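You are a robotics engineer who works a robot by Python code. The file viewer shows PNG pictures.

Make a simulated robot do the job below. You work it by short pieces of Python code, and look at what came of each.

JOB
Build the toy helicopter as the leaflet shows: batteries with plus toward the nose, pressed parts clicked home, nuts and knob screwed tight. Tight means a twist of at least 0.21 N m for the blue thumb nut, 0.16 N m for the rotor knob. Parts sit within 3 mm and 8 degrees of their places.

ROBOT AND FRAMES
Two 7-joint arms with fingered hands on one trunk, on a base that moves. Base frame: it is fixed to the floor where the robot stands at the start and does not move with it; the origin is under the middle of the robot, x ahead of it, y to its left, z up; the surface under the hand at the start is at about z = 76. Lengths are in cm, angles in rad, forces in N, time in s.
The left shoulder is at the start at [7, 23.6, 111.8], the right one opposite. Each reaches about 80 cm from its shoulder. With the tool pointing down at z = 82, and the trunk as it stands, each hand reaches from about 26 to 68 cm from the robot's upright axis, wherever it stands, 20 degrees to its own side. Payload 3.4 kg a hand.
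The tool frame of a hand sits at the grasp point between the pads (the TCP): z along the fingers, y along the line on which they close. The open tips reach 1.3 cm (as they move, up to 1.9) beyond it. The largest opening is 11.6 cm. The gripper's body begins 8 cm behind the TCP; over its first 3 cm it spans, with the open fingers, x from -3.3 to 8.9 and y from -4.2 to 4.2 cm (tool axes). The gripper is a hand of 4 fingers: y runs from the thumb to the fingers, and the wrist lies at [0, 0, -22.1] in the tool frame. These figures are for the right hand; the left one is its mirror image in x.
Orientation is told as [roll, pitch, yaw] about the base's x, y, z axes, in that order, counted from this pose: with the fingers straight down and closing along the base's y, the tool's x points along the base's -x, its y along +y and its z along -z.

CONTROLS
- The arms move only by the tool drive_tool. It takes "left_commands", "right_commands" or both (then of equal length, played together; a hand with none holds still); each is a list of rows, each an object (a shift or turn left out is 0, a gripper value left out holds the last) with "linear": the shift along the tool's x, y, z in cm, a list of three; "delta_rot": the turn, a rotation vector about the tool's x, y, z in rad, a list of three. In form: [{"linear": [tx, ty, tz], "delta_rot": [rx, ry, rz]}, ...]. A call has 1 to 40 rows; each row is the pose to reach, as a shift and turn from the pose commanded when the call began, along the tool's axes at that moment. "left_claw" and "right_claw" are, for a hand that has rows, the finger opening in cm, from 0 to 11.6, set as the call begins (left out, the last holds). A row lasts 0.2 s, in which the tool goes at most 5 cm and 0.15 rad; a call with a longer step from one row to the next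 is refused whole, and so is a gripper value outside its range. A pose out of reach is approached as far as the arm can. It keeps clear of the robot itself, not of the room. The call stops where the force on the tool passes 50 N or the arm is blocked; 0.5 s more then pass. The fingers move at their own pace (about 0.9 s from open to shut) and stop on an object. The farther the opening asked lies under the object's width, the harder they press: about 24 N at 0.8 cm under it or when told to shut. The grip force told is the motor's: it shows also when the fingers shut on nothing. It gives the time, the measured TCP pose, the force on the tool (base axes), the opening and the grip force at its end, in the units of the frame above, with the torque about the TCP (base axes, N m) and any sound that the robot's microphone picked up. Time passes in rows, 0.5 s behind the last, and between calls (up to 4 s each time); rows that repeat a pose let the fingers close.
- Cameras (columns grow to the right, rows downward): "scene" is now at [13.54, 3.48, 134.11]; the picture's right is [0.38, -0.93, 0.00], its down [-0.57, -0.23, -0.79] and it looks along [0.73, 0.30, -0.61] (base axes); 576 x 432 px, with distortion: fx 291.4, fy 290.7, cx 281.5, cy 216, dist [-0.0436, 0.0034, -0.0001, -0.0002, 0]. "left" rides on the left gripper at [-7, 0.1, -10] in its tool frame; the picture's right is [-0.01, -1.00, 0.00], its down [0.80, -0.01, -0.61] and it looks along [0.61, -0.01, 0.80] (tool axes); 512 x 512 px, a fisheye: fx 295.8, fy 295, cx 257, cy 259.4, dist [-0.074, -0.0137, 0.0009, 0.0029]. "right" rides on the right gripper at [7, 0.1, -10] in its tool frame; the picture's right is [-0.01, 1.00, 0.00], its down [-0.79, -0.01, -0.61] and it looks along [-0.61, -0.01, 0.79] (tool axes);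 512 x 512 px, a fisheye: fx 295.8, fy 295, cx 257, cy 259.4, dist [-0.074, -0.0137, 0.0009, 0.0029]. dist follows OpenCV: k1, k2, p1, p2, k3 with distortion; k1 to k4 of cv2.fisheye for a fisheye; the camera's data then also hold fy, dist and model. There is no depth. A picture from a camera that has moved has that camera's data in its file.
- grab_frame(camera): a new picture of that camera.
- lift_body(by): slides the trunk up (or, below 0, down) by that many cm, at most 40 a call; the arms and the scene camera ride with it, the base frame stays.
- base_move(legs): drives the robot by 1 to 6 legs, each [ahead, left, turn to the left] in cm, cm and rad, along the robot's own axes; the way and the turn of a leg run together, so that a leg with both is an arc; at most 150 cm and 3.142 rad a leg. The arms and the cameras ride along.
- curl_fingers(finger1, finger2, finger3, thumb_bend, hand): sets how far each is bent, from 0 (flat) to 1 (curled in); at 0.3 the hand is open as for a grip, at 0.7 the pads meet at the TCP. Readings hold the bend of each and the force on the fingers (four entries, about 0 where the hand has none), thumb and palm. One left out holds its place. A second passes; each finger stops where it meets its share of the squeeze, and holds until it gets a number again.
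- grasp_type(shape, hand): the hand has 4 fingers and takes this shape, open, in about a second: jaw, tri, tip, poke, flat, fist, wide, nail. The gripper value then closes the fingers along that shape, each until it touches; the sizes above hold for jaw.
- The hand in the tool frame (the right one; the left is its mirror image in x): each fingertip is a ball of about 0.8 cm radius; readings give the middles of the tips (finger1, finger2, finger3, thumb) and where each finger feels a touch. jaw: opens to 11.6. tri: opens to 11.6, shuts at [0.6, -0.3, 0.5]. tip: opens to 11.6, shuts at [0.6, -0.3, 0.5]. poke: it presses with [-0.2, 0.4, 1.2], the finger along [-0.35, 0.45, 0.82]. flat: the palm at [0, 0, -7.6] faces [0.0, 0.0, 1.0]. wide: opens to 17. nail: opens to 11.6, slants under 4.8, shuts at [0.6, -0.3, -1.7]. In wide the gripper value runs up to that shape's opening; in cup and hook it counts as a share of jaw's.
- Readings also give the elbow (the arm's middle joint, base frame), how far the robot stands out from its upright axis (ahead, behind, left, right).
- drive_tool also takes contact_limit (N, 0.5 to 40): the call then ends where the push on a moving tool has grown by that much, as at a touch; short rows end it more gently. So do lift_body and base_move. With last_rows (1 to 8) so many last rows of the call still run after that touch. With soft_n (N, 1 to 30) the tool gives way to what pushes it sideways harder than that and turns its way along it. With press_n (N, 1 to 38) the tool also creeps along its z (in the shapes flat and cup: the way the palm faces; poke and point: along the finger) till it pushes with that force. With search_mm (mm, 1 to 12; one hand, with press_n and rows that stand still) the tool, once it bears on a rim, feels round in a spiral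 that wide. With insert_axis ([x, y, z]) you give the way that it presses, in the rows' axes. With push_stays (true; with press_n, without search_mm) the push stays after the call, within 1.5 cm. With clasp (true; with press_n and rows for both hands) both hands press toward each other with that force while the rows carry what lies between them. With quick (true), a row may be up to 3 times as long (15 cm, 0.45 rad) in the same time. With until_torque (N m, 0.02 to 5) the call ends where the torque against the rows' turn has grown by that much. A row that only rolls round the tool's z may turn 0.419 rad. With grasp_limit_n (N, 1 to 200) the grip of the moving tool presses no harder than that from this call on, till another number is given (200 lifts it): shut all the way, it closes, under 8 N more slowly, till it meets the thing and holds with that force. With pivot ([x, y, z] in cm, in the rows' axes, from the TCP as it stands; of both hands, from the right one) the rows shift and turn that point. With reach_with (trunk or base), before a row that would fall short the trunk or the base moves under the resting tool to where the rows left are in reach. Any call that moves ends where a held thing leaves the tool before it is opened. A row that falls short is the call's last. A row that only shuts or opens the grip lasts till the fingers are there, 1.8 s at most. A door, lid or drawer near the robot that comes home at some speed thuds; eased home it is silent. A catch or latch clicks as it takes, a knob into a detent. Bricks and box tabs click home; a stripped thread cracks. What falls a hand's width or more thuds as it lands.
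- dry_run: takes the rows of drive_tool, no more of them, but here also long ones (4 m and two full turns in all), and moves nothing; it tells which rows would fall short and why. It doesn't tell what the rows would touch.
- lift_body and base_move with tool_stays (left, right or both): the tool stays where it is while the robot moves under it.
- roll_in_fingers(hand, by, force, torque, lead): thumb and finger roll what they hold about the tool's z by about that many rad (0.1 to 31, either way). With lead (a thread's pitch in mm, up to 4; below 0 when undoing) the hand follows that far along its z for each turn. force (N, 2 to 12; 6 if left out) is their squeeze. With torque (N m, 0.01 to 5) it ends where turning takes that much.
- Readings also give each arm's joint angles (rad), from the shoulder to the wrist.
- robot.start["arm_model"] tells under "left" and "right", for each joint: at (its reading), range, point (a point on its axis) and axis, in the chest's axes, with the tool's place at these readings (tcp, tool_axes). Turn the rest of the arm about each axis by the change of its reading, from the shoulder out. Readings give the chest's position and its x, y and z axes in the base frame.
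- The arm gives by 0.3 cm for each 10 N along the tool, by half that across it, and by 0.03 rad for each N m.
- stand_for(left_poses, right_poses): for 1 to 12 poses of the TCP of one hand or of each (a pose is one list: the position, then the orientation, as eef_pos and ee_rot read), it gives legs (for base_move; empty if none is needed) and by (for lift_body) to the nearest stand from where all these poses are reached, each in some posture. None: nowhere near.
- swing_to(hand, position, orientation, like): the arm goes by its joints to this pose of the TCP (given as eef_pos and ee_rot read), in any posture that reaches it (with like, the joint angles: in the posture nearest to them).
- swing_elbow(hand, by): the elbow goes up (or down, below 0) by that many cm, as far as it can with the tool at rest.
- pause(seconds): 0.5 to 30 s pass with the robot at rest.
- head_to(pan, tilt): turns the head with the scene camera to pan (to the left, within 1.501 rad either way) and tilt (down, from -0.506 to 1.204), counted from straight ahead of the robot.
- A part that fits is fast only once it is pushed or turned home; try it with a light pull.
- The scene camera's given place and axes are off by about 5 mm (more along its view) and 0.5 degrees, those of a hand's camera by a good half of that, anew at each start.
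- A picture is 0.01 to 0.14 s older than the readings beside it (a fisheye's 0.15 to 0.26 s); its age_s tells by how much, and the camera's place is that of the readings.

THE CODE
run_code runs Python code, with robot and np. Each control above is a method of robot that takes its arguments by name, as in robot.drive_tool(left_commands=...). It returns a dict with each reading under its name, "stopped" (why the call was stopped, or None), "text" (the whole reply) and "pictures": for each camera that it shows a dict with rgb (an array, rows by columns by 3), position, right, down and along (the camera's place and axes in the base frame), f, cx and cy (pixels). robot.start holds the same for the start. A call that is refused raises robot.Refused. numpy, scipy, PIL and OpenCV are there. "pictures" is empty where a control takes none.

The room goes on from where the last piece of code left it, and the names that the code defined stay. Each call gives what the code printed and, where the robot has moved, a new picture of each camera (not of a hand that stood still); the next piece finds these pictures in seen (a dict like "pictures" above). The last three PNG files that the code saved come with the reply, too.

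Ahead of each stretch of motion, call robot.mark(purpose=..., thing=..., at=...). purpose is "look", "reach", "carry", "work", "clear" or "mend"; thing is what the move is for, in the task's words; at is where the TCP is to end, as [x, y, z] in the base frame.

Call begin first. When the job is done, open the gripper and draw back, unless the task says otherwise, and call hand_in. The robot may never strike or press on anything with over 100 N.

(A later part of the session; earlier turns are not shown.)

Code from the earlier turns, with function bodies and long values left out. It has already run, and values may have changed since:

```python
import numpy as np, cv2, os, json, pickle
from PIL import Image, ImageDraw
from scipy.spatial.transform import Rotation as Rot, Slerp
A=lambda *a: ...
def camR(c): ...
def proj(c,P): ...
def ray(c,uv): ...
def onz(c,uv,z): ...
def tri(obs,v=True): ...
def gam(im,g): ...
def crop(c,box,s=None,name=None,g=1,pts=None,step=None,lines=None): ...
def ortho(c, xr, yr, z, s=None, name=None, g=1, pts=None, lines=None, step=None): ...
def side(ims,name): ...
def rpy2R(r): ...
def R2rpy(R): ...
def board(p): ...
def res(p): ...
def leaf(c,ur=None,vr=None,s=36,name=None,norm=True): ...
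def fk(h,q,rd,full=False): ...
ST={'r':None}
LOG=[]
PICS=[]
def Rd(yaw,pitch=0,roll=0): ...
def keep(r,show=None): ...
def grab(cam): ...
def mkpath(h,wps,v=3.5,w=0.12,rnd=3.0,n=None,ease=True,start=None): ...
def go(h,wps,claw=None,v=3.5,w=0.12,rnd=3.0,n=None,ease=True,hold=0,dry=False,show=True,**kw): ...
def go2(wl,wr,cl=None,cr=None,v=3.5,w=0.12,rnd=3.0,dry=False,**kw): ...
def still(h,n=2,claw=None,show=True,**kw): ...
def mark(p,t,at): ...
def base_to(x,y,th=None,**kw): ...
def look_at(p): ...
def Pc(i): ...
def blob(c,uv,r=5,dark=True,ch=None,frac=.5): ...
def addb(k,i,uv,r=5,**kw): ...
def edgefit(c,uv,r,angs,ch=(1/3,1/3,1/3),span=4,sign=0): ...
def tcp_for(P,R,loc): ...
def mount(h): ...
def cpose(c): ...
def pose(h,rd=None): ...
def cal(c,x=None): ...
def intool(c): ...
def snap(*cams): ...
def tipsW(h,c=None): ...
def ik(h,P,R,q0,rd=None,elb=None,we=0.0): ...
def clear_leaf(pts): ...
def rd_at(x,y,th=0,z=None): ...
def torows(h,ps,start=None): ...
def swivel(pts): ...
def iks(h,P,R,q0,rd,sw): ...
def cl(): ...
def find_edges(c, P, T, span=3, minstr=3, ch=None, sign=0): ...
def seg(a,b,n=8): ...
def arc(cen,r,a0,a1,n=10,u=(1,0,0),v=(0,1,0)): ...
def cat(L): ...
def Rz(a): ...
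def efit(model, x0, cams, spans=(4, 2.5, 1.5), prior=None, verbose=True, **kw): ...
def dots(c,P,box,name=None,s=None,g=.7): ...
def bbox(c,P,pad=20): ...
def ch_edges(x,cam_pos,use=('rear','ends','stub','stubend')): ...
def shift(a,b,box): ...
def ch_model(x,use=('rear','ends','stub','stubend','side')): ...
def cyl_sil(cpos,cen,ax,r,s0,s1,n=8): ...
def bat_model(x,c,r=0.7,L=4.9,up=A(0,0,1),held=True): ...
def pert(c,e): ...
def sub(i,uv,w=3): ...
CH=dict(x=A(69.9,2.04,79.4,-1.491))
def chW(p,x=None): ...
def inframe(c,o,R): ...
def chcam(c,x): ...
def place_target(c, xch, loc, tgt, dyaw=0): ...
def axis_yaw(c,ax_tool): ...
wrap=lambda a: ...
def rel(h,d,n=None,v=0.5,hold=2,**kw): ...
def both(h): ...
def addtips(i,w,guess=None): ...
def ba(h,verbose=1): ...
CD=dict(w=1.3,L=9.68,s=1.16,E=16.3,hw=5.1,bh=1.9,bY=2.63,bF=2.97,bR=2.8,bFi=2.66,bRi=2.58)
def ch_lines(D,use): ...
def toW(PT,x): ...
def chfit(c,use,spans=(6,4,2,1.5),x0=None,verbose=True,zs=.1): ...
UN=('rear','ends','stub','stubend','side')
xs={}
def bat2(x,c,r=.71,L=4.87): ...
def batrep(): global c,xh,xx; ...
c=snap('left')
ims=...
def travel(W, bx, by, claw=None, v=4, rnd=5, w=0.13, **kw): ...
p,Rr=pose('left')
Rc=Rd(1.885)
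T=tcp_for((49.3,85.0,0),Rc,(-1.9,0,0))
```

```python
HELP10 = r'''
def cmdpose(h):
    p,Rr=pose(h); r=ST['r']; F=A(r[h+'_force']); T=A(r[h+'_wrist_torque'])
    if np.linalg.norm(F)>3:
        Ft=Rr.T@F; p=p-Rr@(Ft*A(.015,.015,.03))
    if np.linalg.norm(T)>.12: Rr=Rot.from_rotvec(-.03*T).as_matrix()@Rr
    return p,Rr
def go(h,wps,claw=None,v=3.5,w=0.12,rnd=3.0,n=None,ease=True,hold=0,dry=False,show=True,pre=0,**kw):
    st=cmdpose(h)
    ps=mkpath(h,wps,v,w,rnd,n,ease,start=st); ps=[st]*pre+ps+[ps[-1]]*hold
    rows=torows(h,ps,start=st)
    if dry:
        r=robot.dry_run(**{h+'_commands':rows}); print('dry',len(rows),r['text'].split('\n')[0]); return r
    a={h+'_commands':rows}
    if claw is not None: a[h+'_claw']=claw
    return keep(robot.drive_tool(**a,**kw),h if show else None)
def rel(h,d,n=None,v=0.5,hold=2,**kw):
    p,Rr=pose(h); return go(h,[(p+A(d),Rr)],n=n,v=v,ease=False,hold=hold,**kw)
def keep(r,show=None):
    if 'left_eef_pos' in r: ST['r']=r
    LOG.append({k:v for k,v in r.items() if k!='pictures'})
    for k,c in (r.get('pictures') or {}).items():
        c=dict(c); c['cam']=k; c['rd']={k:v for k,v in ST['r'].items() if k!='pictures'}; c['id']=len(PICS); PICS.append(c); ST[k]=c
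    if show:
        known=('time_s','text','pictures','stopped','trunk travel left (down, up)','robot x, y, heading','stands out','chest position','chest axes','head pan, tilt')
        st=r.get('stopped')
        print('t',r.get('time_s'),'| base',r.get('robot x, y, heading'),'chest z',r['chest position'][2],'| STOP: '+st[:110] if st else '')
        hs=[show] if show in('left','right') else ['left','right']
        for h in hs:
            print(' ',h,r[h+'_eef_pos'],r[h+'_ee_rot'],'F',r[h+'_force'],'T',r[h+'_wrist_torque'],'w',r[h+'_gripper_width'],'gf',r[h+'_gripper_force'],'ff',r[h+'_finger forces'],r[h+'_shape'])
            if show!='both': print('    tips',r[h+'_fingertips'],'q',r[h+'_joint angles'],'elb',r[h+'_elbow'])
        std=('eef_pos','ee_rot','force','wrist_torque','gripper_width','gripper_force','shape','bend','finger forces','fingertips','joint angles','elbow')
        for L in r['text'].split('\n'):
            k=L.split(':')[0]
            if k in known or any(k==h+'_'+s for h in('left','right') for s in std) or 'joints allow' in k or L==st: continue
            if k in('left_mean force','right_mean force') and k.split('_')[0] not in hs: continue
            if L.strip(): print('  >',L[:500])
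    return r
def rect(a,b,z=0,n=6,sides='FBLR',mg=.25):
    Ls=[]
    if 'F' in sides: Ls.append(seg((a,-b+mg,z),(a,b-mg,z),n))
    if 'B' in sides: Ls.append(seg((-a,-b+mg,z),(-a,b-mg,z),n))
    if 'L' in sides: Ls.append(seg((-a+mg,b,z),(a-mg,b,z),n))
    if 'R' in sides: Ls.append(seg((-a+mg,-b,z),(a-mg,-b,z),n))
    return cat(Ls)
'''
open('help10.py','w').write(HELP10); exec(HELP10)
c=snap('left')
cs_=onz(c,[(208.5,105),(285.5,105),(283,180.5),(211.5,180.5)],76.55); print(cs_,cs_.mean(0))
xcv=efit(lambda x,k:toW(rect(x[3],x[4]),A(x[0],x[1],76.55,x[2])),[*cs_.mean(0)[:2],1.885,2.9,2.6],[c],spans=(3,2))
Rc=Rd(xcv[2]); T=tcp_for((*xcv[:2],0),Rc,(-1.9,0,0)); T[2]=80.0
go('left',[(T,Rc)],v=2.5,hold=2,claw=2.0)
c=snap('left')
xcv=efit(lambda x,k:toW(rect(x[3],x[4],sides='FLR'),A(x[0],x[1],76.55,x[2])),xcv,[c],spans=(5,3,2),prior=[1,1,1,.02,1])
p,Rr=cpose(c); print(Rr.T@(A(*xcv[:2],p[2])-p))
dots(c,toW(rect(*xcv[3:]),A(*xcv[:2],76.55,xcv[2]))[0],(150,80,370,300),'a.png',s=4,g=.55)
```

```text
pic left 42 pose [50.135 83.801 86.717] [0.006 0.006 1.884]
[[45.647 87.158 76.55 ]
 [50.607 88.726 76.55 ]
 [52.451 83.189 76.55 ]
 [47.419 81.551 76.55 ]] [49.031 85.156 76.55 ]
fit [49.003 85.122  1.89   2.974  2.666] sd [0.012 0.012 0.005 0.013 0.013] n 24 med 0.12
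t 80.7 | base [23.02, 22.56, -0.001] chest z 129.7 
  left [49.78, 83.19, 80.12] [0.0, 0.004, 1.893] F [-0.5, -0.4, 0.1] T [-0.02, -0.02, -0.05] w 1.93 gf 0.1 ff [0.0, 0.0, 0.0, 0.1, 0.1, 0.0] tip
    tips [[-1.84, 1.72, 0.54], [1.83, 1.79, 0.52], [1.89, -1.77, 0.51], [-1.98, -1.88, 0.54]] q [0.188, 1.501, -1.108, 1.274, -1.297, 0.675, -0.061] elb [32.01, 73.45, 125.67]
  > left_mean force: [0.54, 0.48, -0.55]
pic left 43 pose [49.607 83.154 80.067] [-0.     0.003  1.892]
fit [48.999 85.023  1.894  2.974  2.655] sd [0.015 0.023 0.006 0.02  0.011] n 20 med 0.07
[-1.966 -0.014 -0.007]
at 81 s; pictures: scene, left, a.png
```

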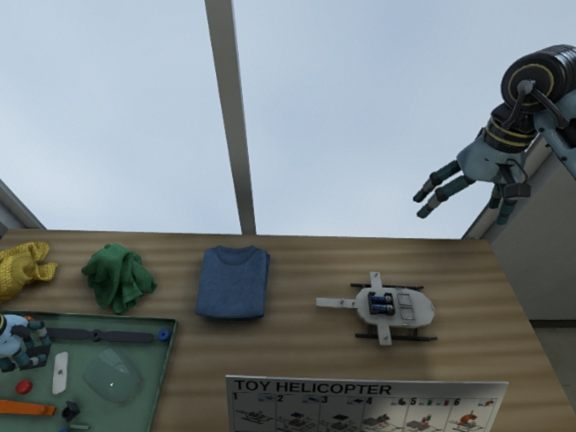

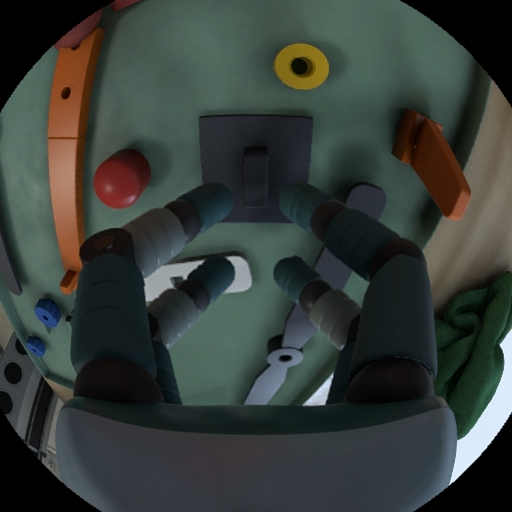

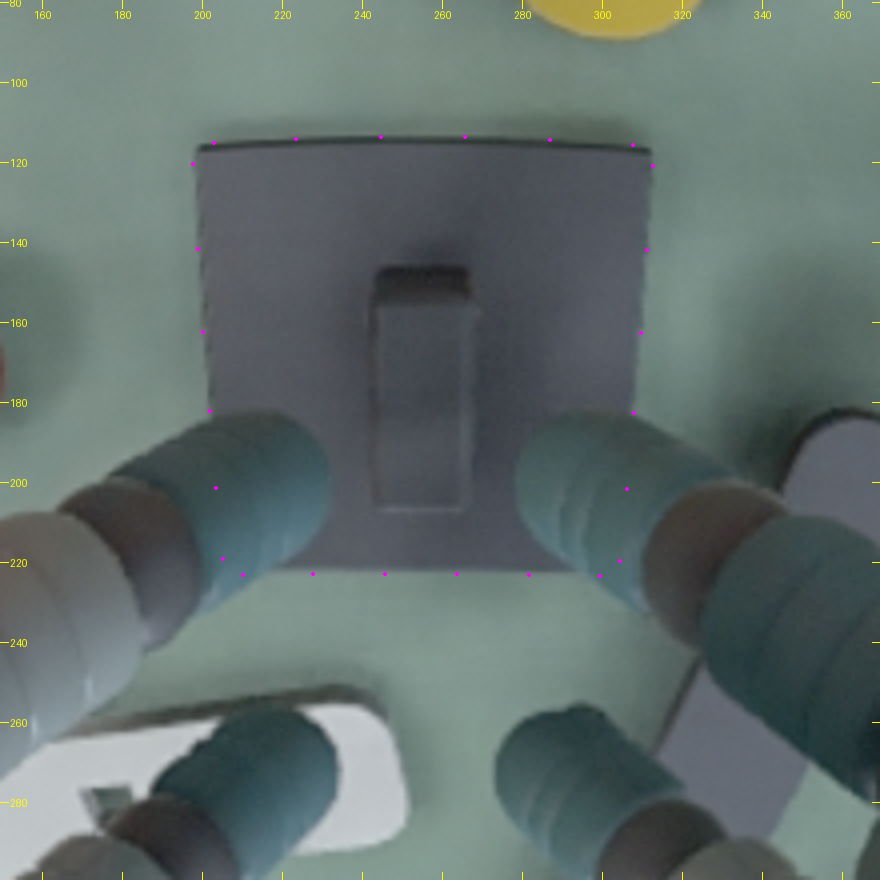

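```python
r=rel('left',(0,0,-2.5),v=0.5,contact_limit=2.5,hold=1)
z=both('left')[0][2]; print(z)
if z<78.2:
    rel('left',(0,0,0.03),n=1,hold=3,claw=0.0,grasp_limit_n=12)
    mark('carry','battery cover',[70,0,83])
    rel('left',(0,0,2.0),n=3,hold=1)
c=snap('left'); crop(c,(150,80,370,300),s=4,name='a.png',g=.55)
```

```text
t 82.7 | base [23.02, 22.56, -0.001] chest z 129.69 | STOP: stopped in row 7 (left hand): the force on the tool changed by as much as was asked; the commanded pose now li
  left [49.78, 83.24, 78.15] [-0.002, 0.002, 1.893] F [-0.7, -0.6, 0.7] T [0.01, -0.01, -0.01] w 2.01 gf 0.0 ff [0.0, 0.0, 0.0, 0.0, 0.5, 0.0] tip
    tips [[-1.96, 1.72, 0.43], [1.83, 1.79, 0.52], [1.89, -1.77, 0.51], [-1.87, -1.82, 0.4]] q [0.19, 1.428, -1.105, 1.196, -1.312, 0.672, -0.084] elb [32.84, 72.74, 123.65]
  > left_touch: [-, -, -, [-1.67, -1.88, 1.38]]
78.08617937922268
t 84.2 | base [23.02, 22.56, -0.001] chest z 129.7 
  left [49.78, 83.23, 78.15] [-0.002, 0.002, 1.893] F [-0.3, 0.5, -0.2] T [0.0, 0.05, -0.01] w 0.48 gf 12.3 ff [12.3, 0.0, 0.0, 0.0, 11.9, 0.0] tip
    tips [[-1.83, 1.36, 0.41], [1.95, 0.62, 0.34], [1.92, -0.4, 0.31], [-1.93, -0.98, 0.43]] q [0.19, 1.428, -1.105, 1.194, -1.311, 0.672, -0.086] elb [32.84, 72.74, 123.65]
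  > left_mean force: [0.21, -0.15, 0.78]
  > left_touch: [[-1.92, 0.88, 0.48], -, -, [-1.94, -0.49, 0.43]]
t 85.5 | base [23.02, 22.56, -0.001] chest z 129.7 
  left [49.73, 83.2, 80.17] [-0.002, 0.004, 1.893] F [0.3, 0.1, -0.4] T [-0.04, 0.0, 0.04] w 0.45 gf 12.7 ff [12.0, 0.1, 0.0, 0.1, 11.9, 0.1] tip
    tips [[-1.83, 1.36, 0.41], [1.95, 0.62, 0.34], [1.92, -0.4, 0.31], [-1.93, -0.98, 0.43]] q [0.185, 1.501, -1.103, 1.271, -1.297, 0.677, -0.065] elb [32.2, 73.08, 125.5]
  > left_touch: [[-1.95, 0.83, 0.54], -, -, [-1.85, -0.51, 0.39]]
pic left 46 pose [49.653 83.312 80.316] [-0.001  0.002  1.892]
at 85 s; pictures: scene, left, a.png
```

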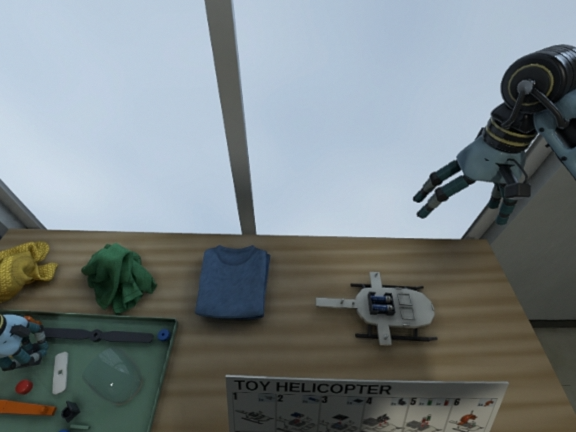

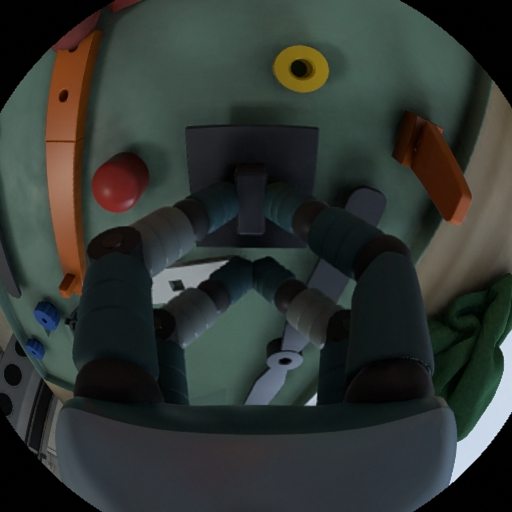

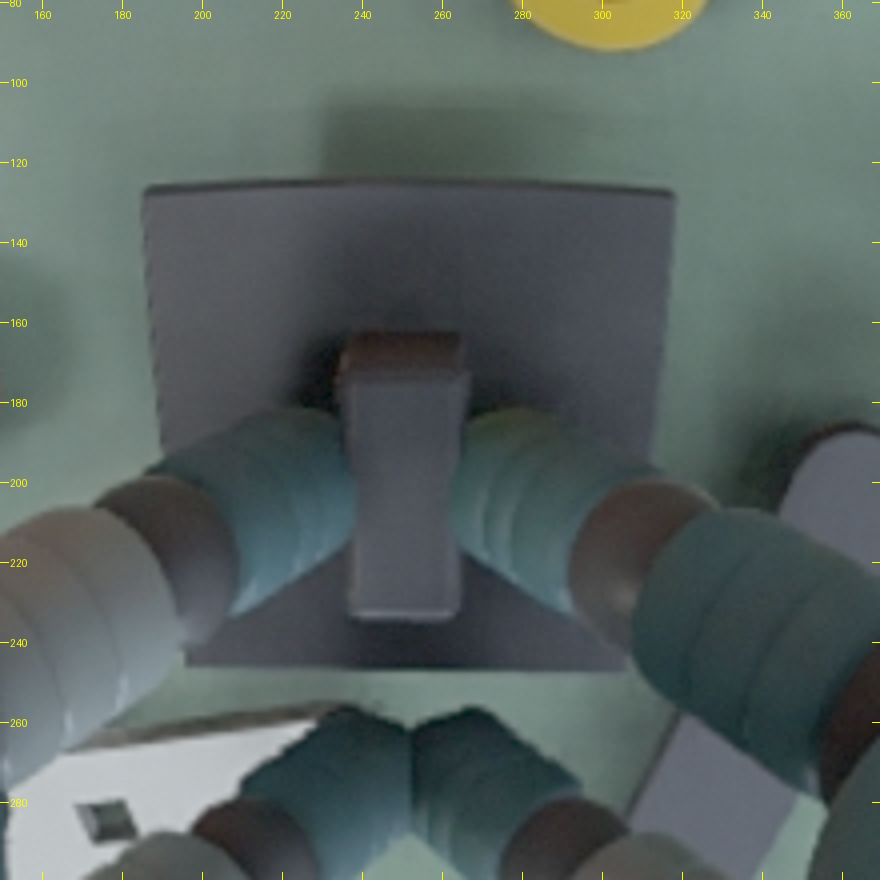

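```python
CH['x']=A(69.8,2.3,79.5,-1.492)
Rp=Rd(-1.492+np.pi); T=tcp_for(chW((0,0,0)),Rp,(-1.95,0.15,0)); T[2]=87.0
p,Rr=pose('left')
travel([(p+A(1,-3,8),Rr),((61,50,94),Rd(1.75)),(T,Rp)],23,-0.5,rnd=6)
```

```text
dry 20 every row is in reach
t 90.9 | base [23.02, 22.56, -0.001] chest z 129.61 
  left [70.2, 23.42, 87.05] [-0.001, -0.001, 1.649] F [0.4, -0.1, 0.3] T [-0.01, 0.02, 0.02] w 0.44 gf 12.3 ff [11.6, 0.1, 0.1, 0.0, 11.6, 0.0] tip
    tips [[-1.83, 1.36, 0.41], [1.95, 0.62, 0.34], [1.92, -0.4, 0.31], [-1.93, -0.98, 0.43]] q [0.812, 0.131, -1.148, 1.251, -2.37, 1.559, 1.037] elb [50.9, 46.95, 111.44]
  > left_touch: [[-1.98, 0.76, 0.39], -, -, [-1.9, -0.53, 0.36]]
leaflet clearance 15.1
t 93.2 | base [23.09, -0.71, 0.002] chest z 129.61 
  left [70.39, 0.03, 86.91] [-0.004, -0.002, 1.651] F [0.4, -0.1, -0.2] T [0.0, -0.03, 0.01] w 0.44 gf 12.3 ff [11.6, 0.1, 0.0, 0.0, 11.7, 0.1] tip
  right [74.16, -26.32, 113.89] [0.003, 0.002, 0.005] F [0.0, 0.1, -0.4] T [0.0, -0.02, 0.06] w 11.61 gf 0.1 ff [0.0, 0.1, 0.1, 0.0, 0.0, 0.0] jaw
  > left_touch: [[-1.77, 0.73, 0.38], -, -, [-1.92, -0.45, 0.41]]
leaflet clearance 9.5
at 93 s; pictures: scene, right, left
```

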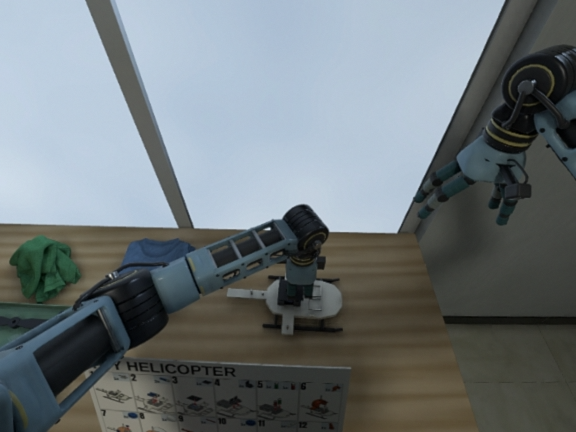

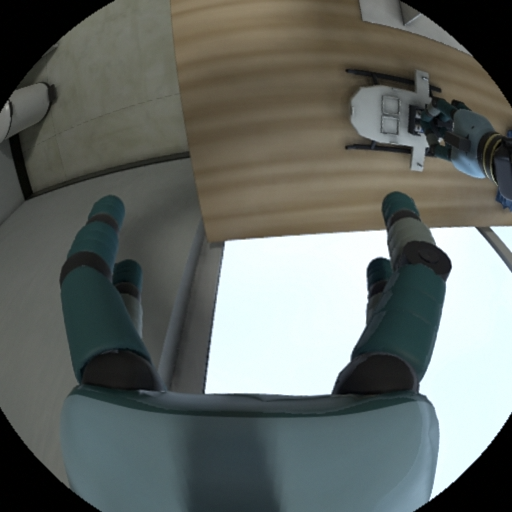

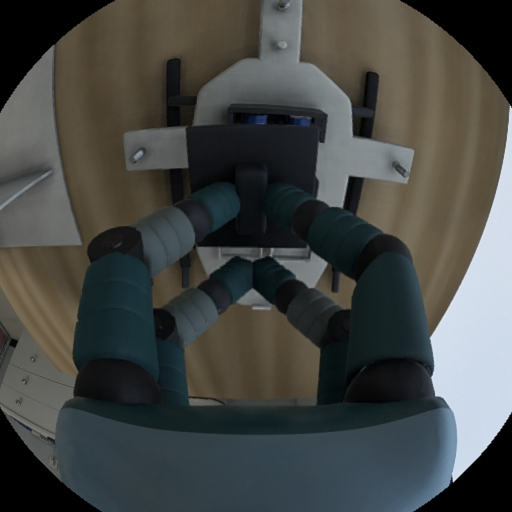

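```python
def guess_ch(c,pS,pP):
    # from the two outrigger end midpoints (starboard, port) in the picture
    a,b=onz(c,[pS,pP],79.5); d=b-a; return A(*((a+b)/2)[:2],79.5,np.arctan2(d[1],d[0])-np.pi/2)
def R6(x): return Rot.from_euler('ZYX',x[3:6]).as_matrix()
def held(PT,x):
    Rm=R6(x); return x[:3]+PT[0]@Rm.T,PT[1]@Rm.T
c=snap('left'); ct=intool(c)
xx=chfit(c,('front','ends','stub0','boxRi'),x0=guess_ch(c,(125,151),(411,167))); CH['x']=xx.copy()
cov=cat([seg((2.92,-2.3,0),(2.92,2.3,0),8),seg((-2.92,-2.3,0),(-2.92,2.3,0),8),seg((-2.7,2.64,0),(-.6,2.64,0)),seg((-2.7,-2.64,0),(-.6,-2.64,0))])
ct46=intool(PICS[46])
xh0=efit(lambda x,k:held(cov,x),[-1.95,.15,1.5,0,0,0],[ct46],spans=(5,3,2),prior=[1,1,.3,.1,.1,.03])
xh=efit(lambda x,k:held(cov,x),xh0,[ct],spans=(3,2),prior=[1,1,.1,.1,.05,.02])
p,Rr=cpose(c)
side([dots(c,np.vstack([p+held(cov,xh)[0]@Rr.T,toW(ch_lines(CD,('front','ends','stub0','boxRi')),xx)[0]]),(110,0,430,290),s=3,g=.55),dots(ct46,held(cov,xh0)[0],(170,100,340,270),s=4,g=.55)],'a.png')
```

```text
pic left 47 pose [70.314  0.154 87.008] [ 0.001 -0.002  1.654]
fit [71.224  2.299 79.625 -1.523] sd [0.012 0.016 0.029 0.001] n 50 med 0.26
fit [-1.953  0.154  1.294  0.006  0.012  0.007] sd [0.011 0.011 0.026 0.006 0.006 0.015] n 37 med 0.21
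fit [-1.954  0.118  1.314 -0.003  0.018  0.015] sd [0.012 0.012 0.025 0.007 0.007 0.016] n 37 med 0.14
at 93 s; pictures: a.png
```

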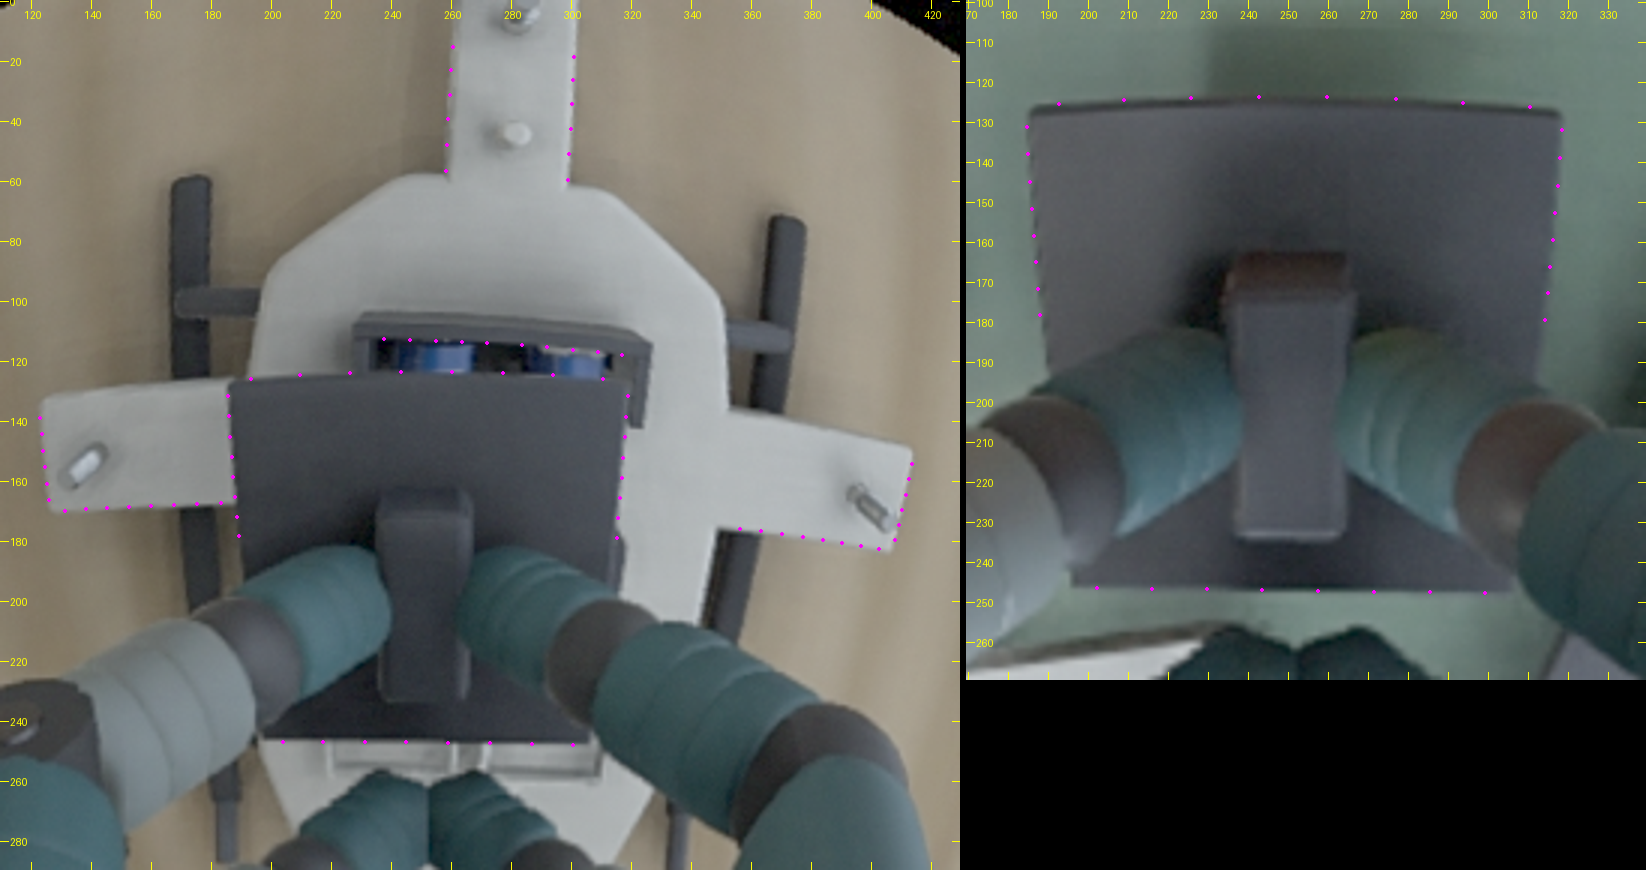

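```python
import glob
fs=sorted(glob.glob('pics/*_right.json')); print(fs[-6:]); print(open(fs[-1]).read()[:500])
def loadpic(f):
    d=json.load(open(f)); c={k:(A(v) if isinstance(v,list) else v) for k,v in d.items()}; c['rgb']=np.array(Image.open(f.replace('.json','.png')).convert('RGB')); return c
for f in fs[-6:]: print(f,loadpic(f)['position'])
cc=[loadpic(f) for f in fs[-8:] if abs(loadpic(f)['position'][1]+2.6)<1][-1]
side([crop(cc,(265,78,321,128),s=13,g=.6),crop(c,(225,95,335,145),s=7,g=.5)],'a.png')
```

```text
['pics/117_right.json', 'pics/120_right.json', 'pics/126_right.json', 'pics/130_right.json', 'pics/137_right.json', 'pics/141_right.json']
{"position": [67.12, -26.23, 123.8], "right": [0.0056, 1.0, 0.0015], "down": [0.7963, -0.0054, 0.605], "along": [0.6049, -0.0022, -0.7963], "f": 295.8, "cx": 257.0, "cy": 259.4, "fy": 295.0, "dist": [-0.074, -0.0137, 0.0009, 0.0029], "model": "fisheye", "age_s": 0.212}
pics/117_right.json [ 64.76 -27.89 123.86]
pics/120_right.json [ 64.72 -27.87 123.87]
pics/126_right.json [ 67.05  -2.55 123.9 ]
pics/130_right.json [ 67.09  -2.65 123.97]
pics/137_right.json [ 67.1   -2.63 123.98]
pics/141_right.json [ 67.12 -26.23 123.8 ]
at 93 s; pictures: a.png
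```

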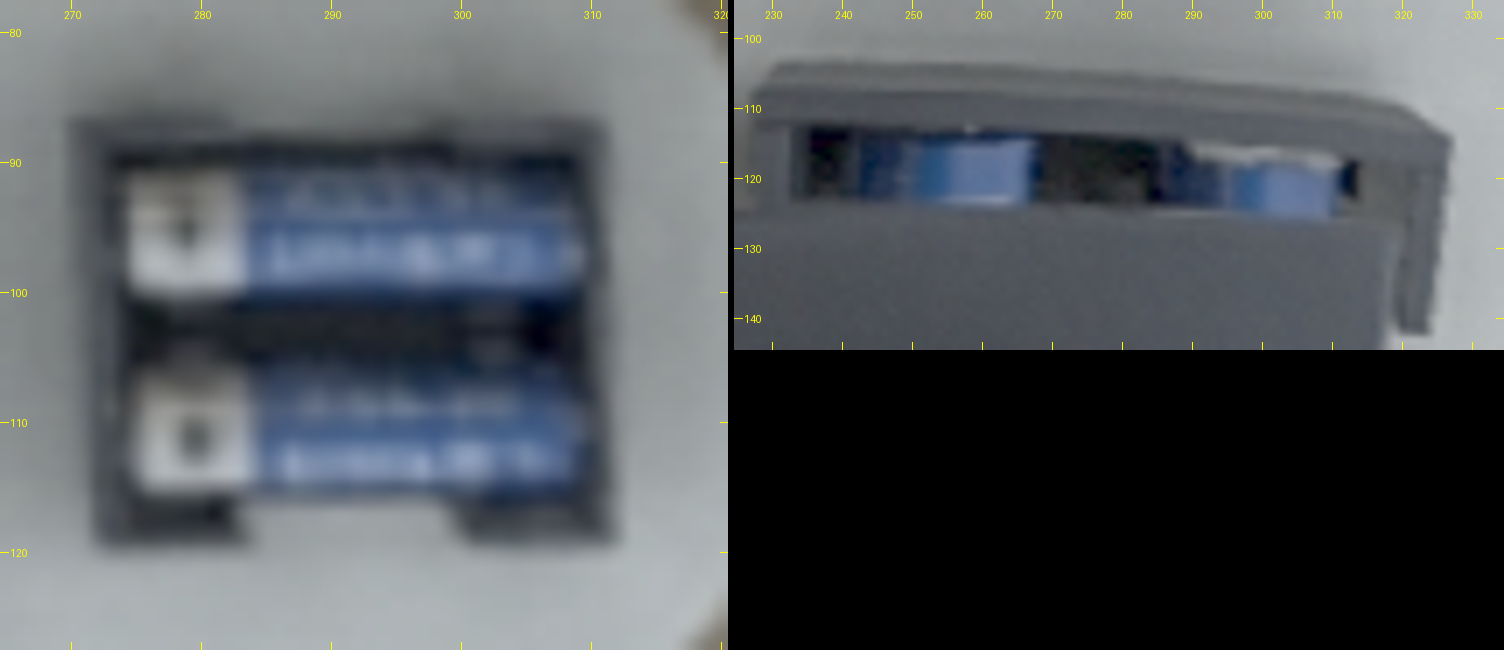

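```python
k47=chcam(Pc(47),xx); k36=chcam(Pc(36),chfit(Pc(36),('front','ends','stub0','boxRi'),x0=xs[36])); print(k47['position'],k36['position'])
x40=chfit(Pc(40),('front','ends','stub0','boxRi'),x0=A(69.85,2.27,79.5,-1.493)); k40=chcam(Pc(40),x40); print(k40['position'])
side([ortho(k,(-3.5,0),(-3,3),1.9,s=85,g=.5) for k in (k36,k40,k47)],'a.png')
cc['cam']='right'
xr=efit(lambda x,k:toW(ch_lines(CD,('front','rear','ends','stub','stubend','side')),x),[71.3,2.0,79.5,-1.523],[cc],spans=(5,3,2))
side([ortho(chcam(cc,xr),(-3.5,3.5),(-3,3),1.2,s=100,g=.6),ortho(k36,(-3.5,3.5),(-3,3),1.2,s=100,g=.6)],'b.png')
```

```text
fit [69.782  2.434 79.684 -1.492] sd [0.012 0.013 0.026 0.001] n 52 med 0.22
[-4.982 -1.226 17.449] [-4.293 -1.354 18.28 ]
fit [69.848  2.227 79.506 -1.491] sd [0.011 0.012 0.016 0.001] n 42 med 0.15
[-4.719 -1.33  11.901]
fit [71.657  2.074 79.329 -1.522] sd [0.021 0.026 0.097 0.002] n 77 med 0.21
at 93 s; pictures: a.png, b.png
```

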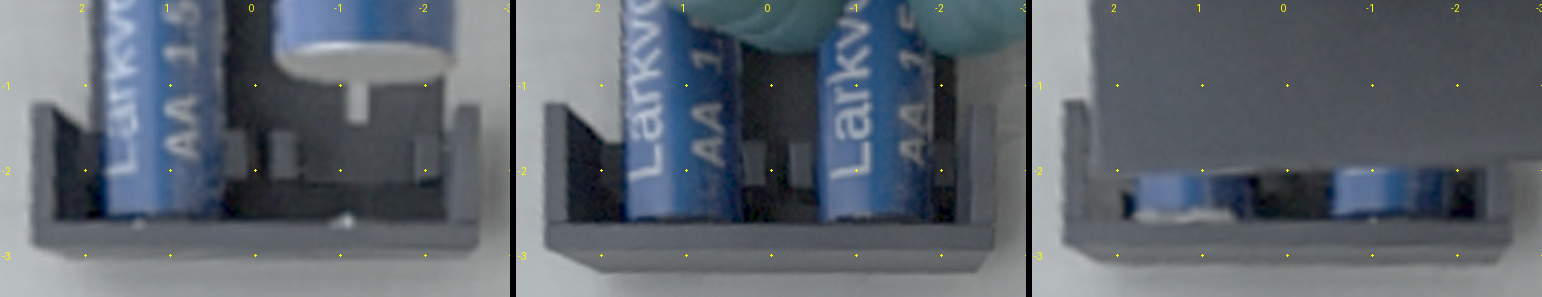

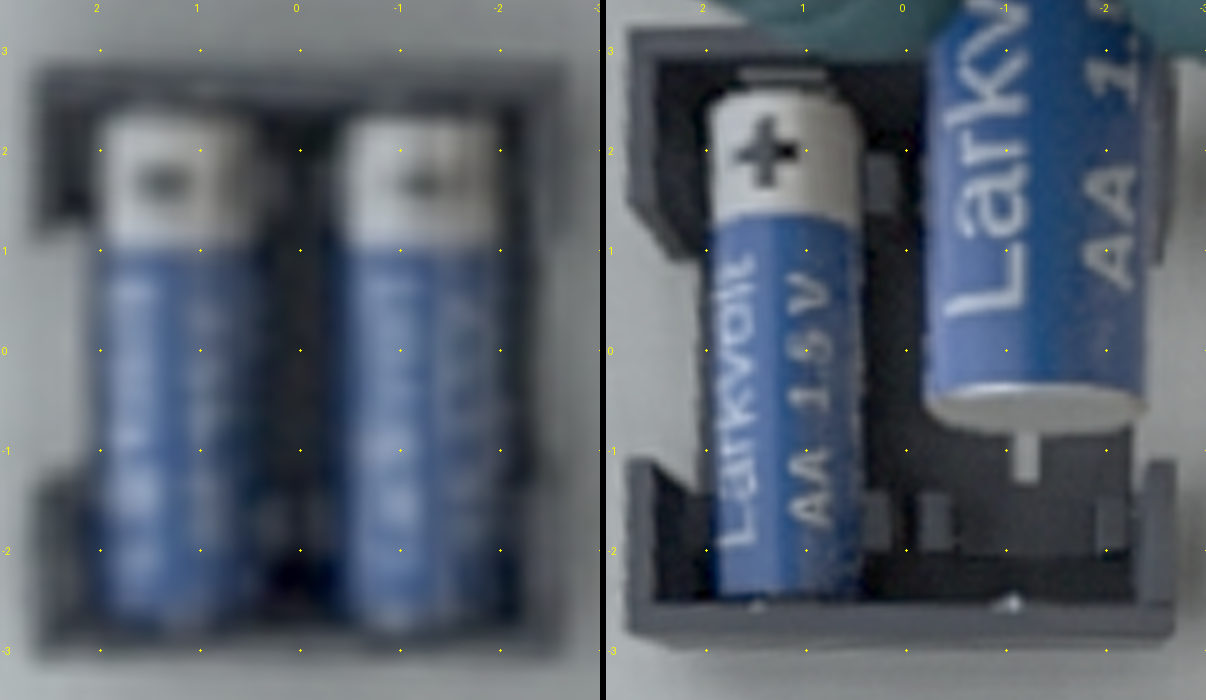

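```python
def obj_in_ch(c,xx,xh):
    p,Rr=cpose(c); Rc=Rz(xx[3]); return Rc.T@(p+Rr@xh[:3]-xx[:3]),Rc.T@Rr@R6(xh)
def aim(c,xx,xh,tgt,yaw_off,ax=(1,0,0)):
    v=cpose(c)[1]@R6(xh)@A(ax); dy=wrap(xx[3]+yaw_off-np.arctan2(v[1],v[0]))
    return place_target(c,xx,xh[:3],tgt,dy)
P,Rn=aim(c,xx,xh,(0,0,2.75),0); print(P,R2rpy(Rn))
go('left',[(P,Rn)],v=2,hold=2)
def covrep():
    global c,xx,xh
    c=snap('left'); ct=intool(c)
    xx=chfit(c,('front','ends','stub0'),x0=xx)
    xh=efit(lambda x,k:held(cov,x),xh,[ct],spans=(2,1.5),prior=[.1,.1,.05,.05,.03,.02])
    o,Ro=obj_in_ch(c,xx,xh); print('cover',o,'yaw',np.arctan2(Ro[1,0],Ro[0,0]),'cl',cl())
    p,Rr=cpose(c); dots(c,np.vstack([p+held(cov,xh)[0]@Rr.T,toW(ch_lines(CD,('front','ends','stub0','boxR')),xx)[0]]),(80,20,440,290),'a.png',s=3,g=.55)
    return o,Ro
o,Ro=covrep()
```

```text
[71.43   0.352 83.689] [0.    0.    1.616]
t 94.7 | base [23.09, -0.71, 0.002] chest z 129.65 
  left [71.34, 0.25, 83.59] [-0.001, 0.004, 1.615] F [0.2, 0.2, 0.1] T [-0.02, -0.02, -0.01] w 0.44 gf 12.1 ff [11.7, 0.0, 0.1, 0.1, 11.6, 0.1] tip
    tips [[-1.83, 1.36, 0.41], [1.95, 0.62, 0.34], [1.92, -0.4, 0.31], [-1.93, -0.98, 0.43]] q [0.81, 0.08, -1.176, 1.087, -2.377, 1.447, 0.939] elb [50.75, 22.57, 111.49]
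  > left_mean force: [0.48, 0.13, -0.25]
  > left_touch: [[-1.9, 0.73, 0.41], -, -, [-1.89, -0.5, 0.39]]
pic left 48 pose [71.289  0.216 83.626] [-0.003  0.002  1.613]
fit [71.138  2.417 79.474 -1.52 ] sd [0.013 0.016 0.027 0.001] n 39 med 0.25
fit [-1.99   0.118  1.29  -0.006  0.033  0.011] sd [0.014 0.012 0.024 0.007 0.007 0.014] n 38 med 0.18
cover [ 0.217 -0.058  2.858] yaw -0.00202879164400488 cl 9.4
at 95 s; pictures: scene, left, a.png
```

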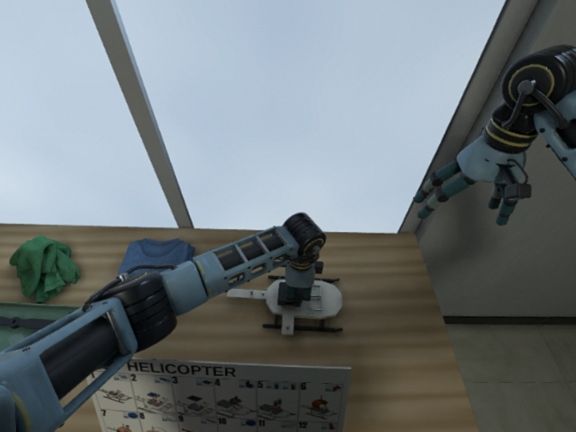

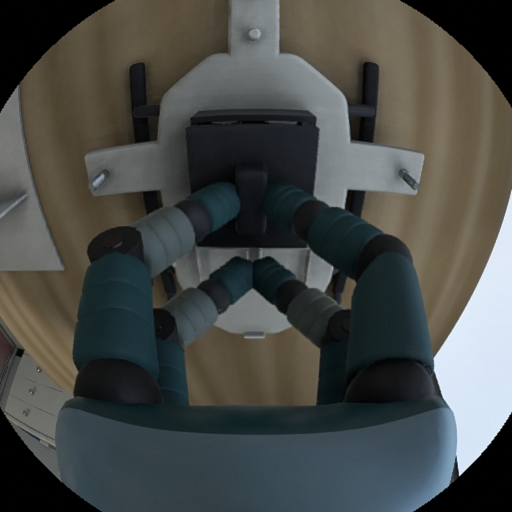

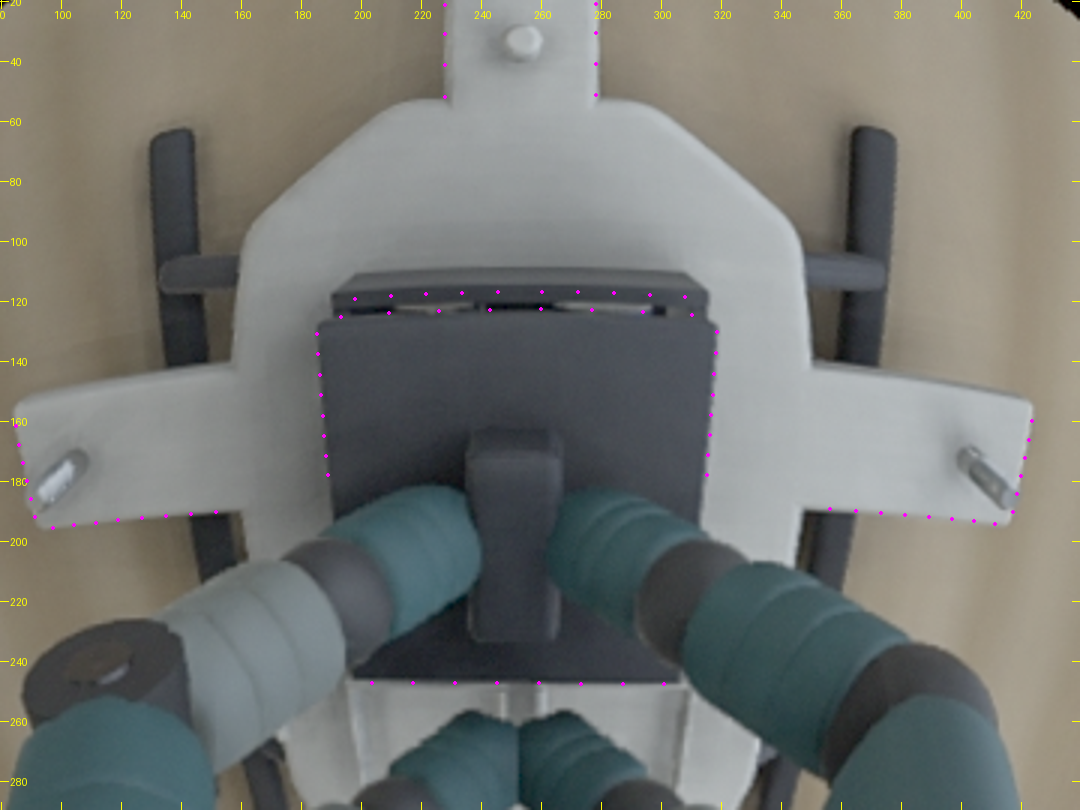

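```python
def corr_down(d_ch,dz,first=.3,v=.35,dyaw=0,loc=None,**kw):
    p,Rr=pose('left'); d=Rz(xx[3])@A(d_ch[0],d_ch[1],0); Rn=Rz(dyaw)@Rr
    if loc is not None: d=d+(Rr-Rn)@A(loc)
    return go('left',[(p+d+A(0,0,-first),Rn),(p+d+A(0,0,-dz),Rn)],v=v,rnd=0,ease=False,hold=1,**kw)
corr_down((-0.19,0.06),1.2,contact_limit=3)
o,Ro=covrep()
if abs(o[0])<.12 and abs(o[1])<.12:
    mark('work','battery cover',pose('left')[0]-A(0,0,.3))
    still('left',n=8,press_n=16)
    o,Ro=covrep()
```

```text
t 96.0 | base [23.09, -0.71, 0.002] chest z 129.64 | STOP: stopped in row 4 (left hand): the force on the tool changed by as much as was asked; the commanded pose now li
  left [71.34, 0.55, 83.19] [-0.001, 0.002, 1.615] F [-1.5, 0.5, 1.1] T [-0.03, -0.01, 0.01] w 0.44 gf 11.9 ff [12.4, 0.0, 0.1, 0.1, 12.0, 0.1] tip
    tips [[-1.88, 1.21, 0.45], [1.95, 0.62, 0.34], [1.92, -0.4, 0.31], [-1.93, -0.98, 0.43]] q [0.808, 0.08, -1.18, 1.072, -2.375, 1.435, 0.932] elb [50.75, 22.57, 111.49]
  > left_touch: [[-1.89, 0.72, 0.32], -, -, [-1.89, -0.51, 0.39]]
  > heard: snap
pic left 49 pose [71.506  0.628 83.168] [-0.001  0.001  1.615]
fit [71.311  2.517 79.604 -1.523] sd [0.01  0.015 0.02  0.001] n 42 med 0.2
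fit [-1.952  0.119  1.294 -0.003  0.021  0.   ] sd [0.017 0.011 0.021 0.008 0.007 0.014] n 38 med 0.11
cover [-0.055 -0.006  2.268] yaw -0.001558770308873097 cl 9.3
t 98.2 | base [23.09, -0.71, 0.002] chest z 129.77 
  left [71.43, 0.62, 83.12] [-0.002, -0.006, 1.613] F [0.5, 1.2, 15.5] T [0.28, 0.11, -0.01] w 0.54 gf 11.7 ff [21.9, 0.0, 0.0, 0.1, 17.8, 0.0] tip
    tips [[-1.93, 1.3, 0.37], [1.95, 0.62, 0.34], [1.92, -0.4, 0.31], [-1.93, -0.98, 0.43]] q [0.813, 0.066, -1.183, 1.044, -2.377, 1.428, 0.925] elb [51.14, 22.15, 111.8]
  > left_mean force: [-0.09, 1.43, 13.81]
  > left_touch: [[-1.74, 1.05, 0.82], -, -, [-1.89, -0.57, 0.62]]
pic left 50 pose [71.497  0.552 83.078] [-0.005 -0.007  1.614]
fit [71.289  2.466 79.6   -1.523] sd [0.011 0.013 0.019 0.001] n 40 med 0.17
fit [-1.983  0.151  1.235 -0.01   0.021  0.01 ] sd [0.015 0.012 0.023 0.008 0.007 0.015] n 38 med 0.14
cover [-0.07  -0.02   2.255] yaw 0.0049844009788395345 cl 9.5
at 98 s; pictures: scene, left, a.png
```

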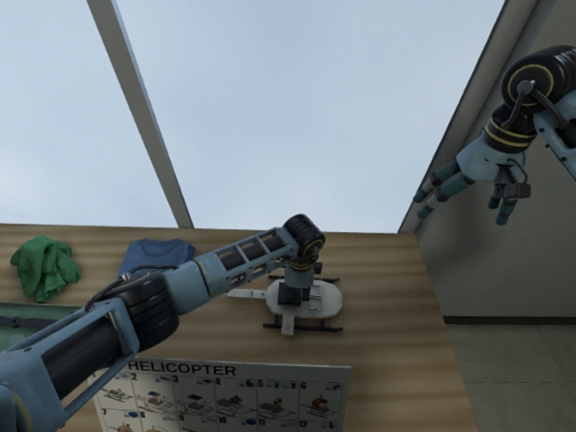

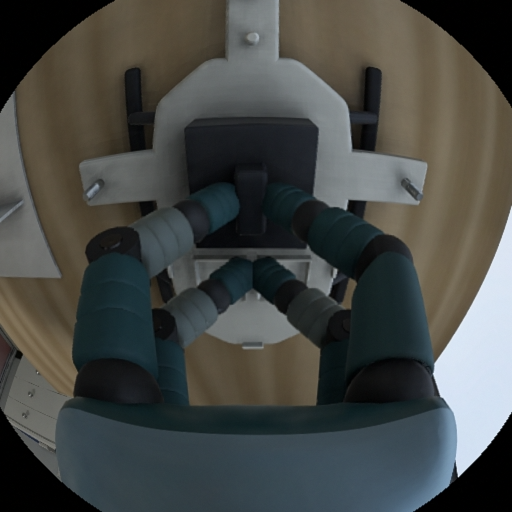

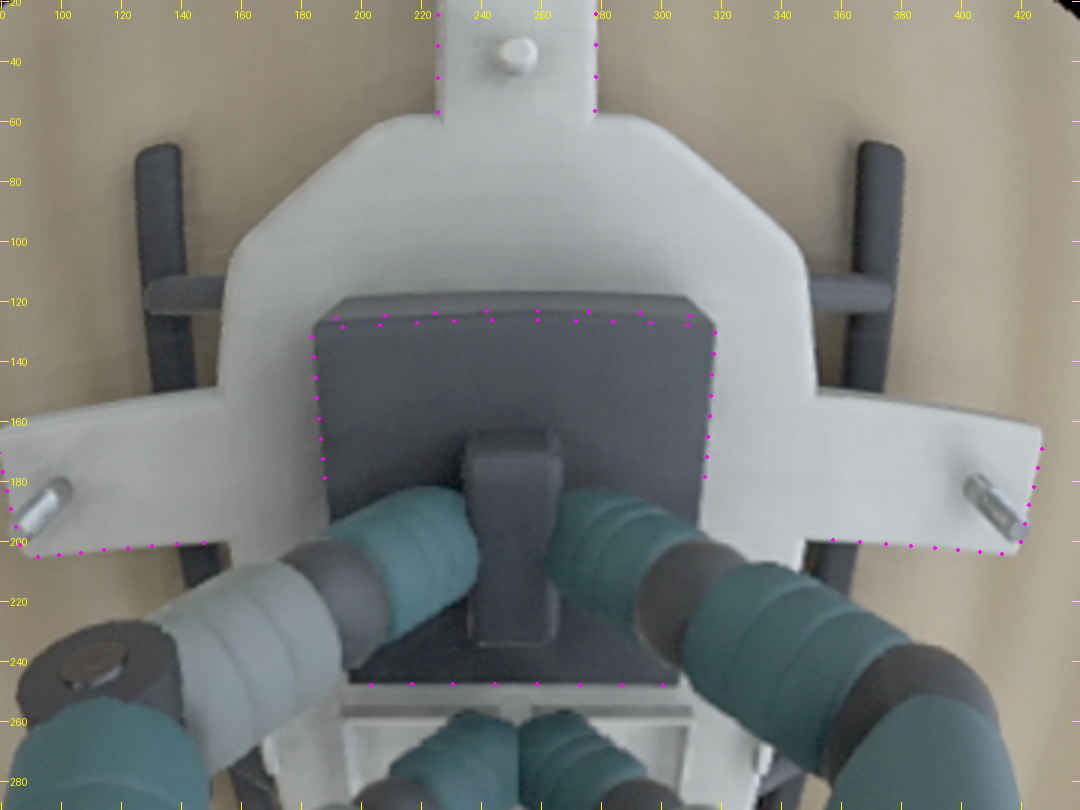

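```python
CH['x']=xx.copy()
S=A([[40,70,76.3],[40,70,79.5]])
side([crop(Pc(i),bbox(Pc(i),S,pad),s=s,g=.45) for i,pad,s in ((2,26,8),(7,16,12),(8,40,5))],'a.png')
x21=chfit(Pc(21),UN,x0=xs[21],zs=1); x25=chfit(Pc(25),UN,x0=xs[25],zs=1); x17=chfit(Pc(17),UN,x0=xs[17],zs=1)
side([ortho(chcam(Pc(i),x),(3.5,10),(-5.5,5.5),.45,s=70,g=1) for i,x in((17,x17),(25,x25))],'b.png')
side([ortho(Pc(i),(37,43.5),(66.5,73),76.7,s=75,g=.45) for i in (2,7,8)],'c.png')
```

```text
fit [69.961  2.081 79.609 -1.497] sd [0.007 0.012 0.016 0.001] n 65 med 0.12
fit [70.026  1.921 79.467 -1.498] sd [0.007 0.012 0.016 0.001] n 63 med 0.17
fit [69.871  1.94  79.617 -1.496] sd [0.009 0.018 0.028 0.001] n 65 med 0.21
at 98 s; pictures: a.png, b.png, c.png
```

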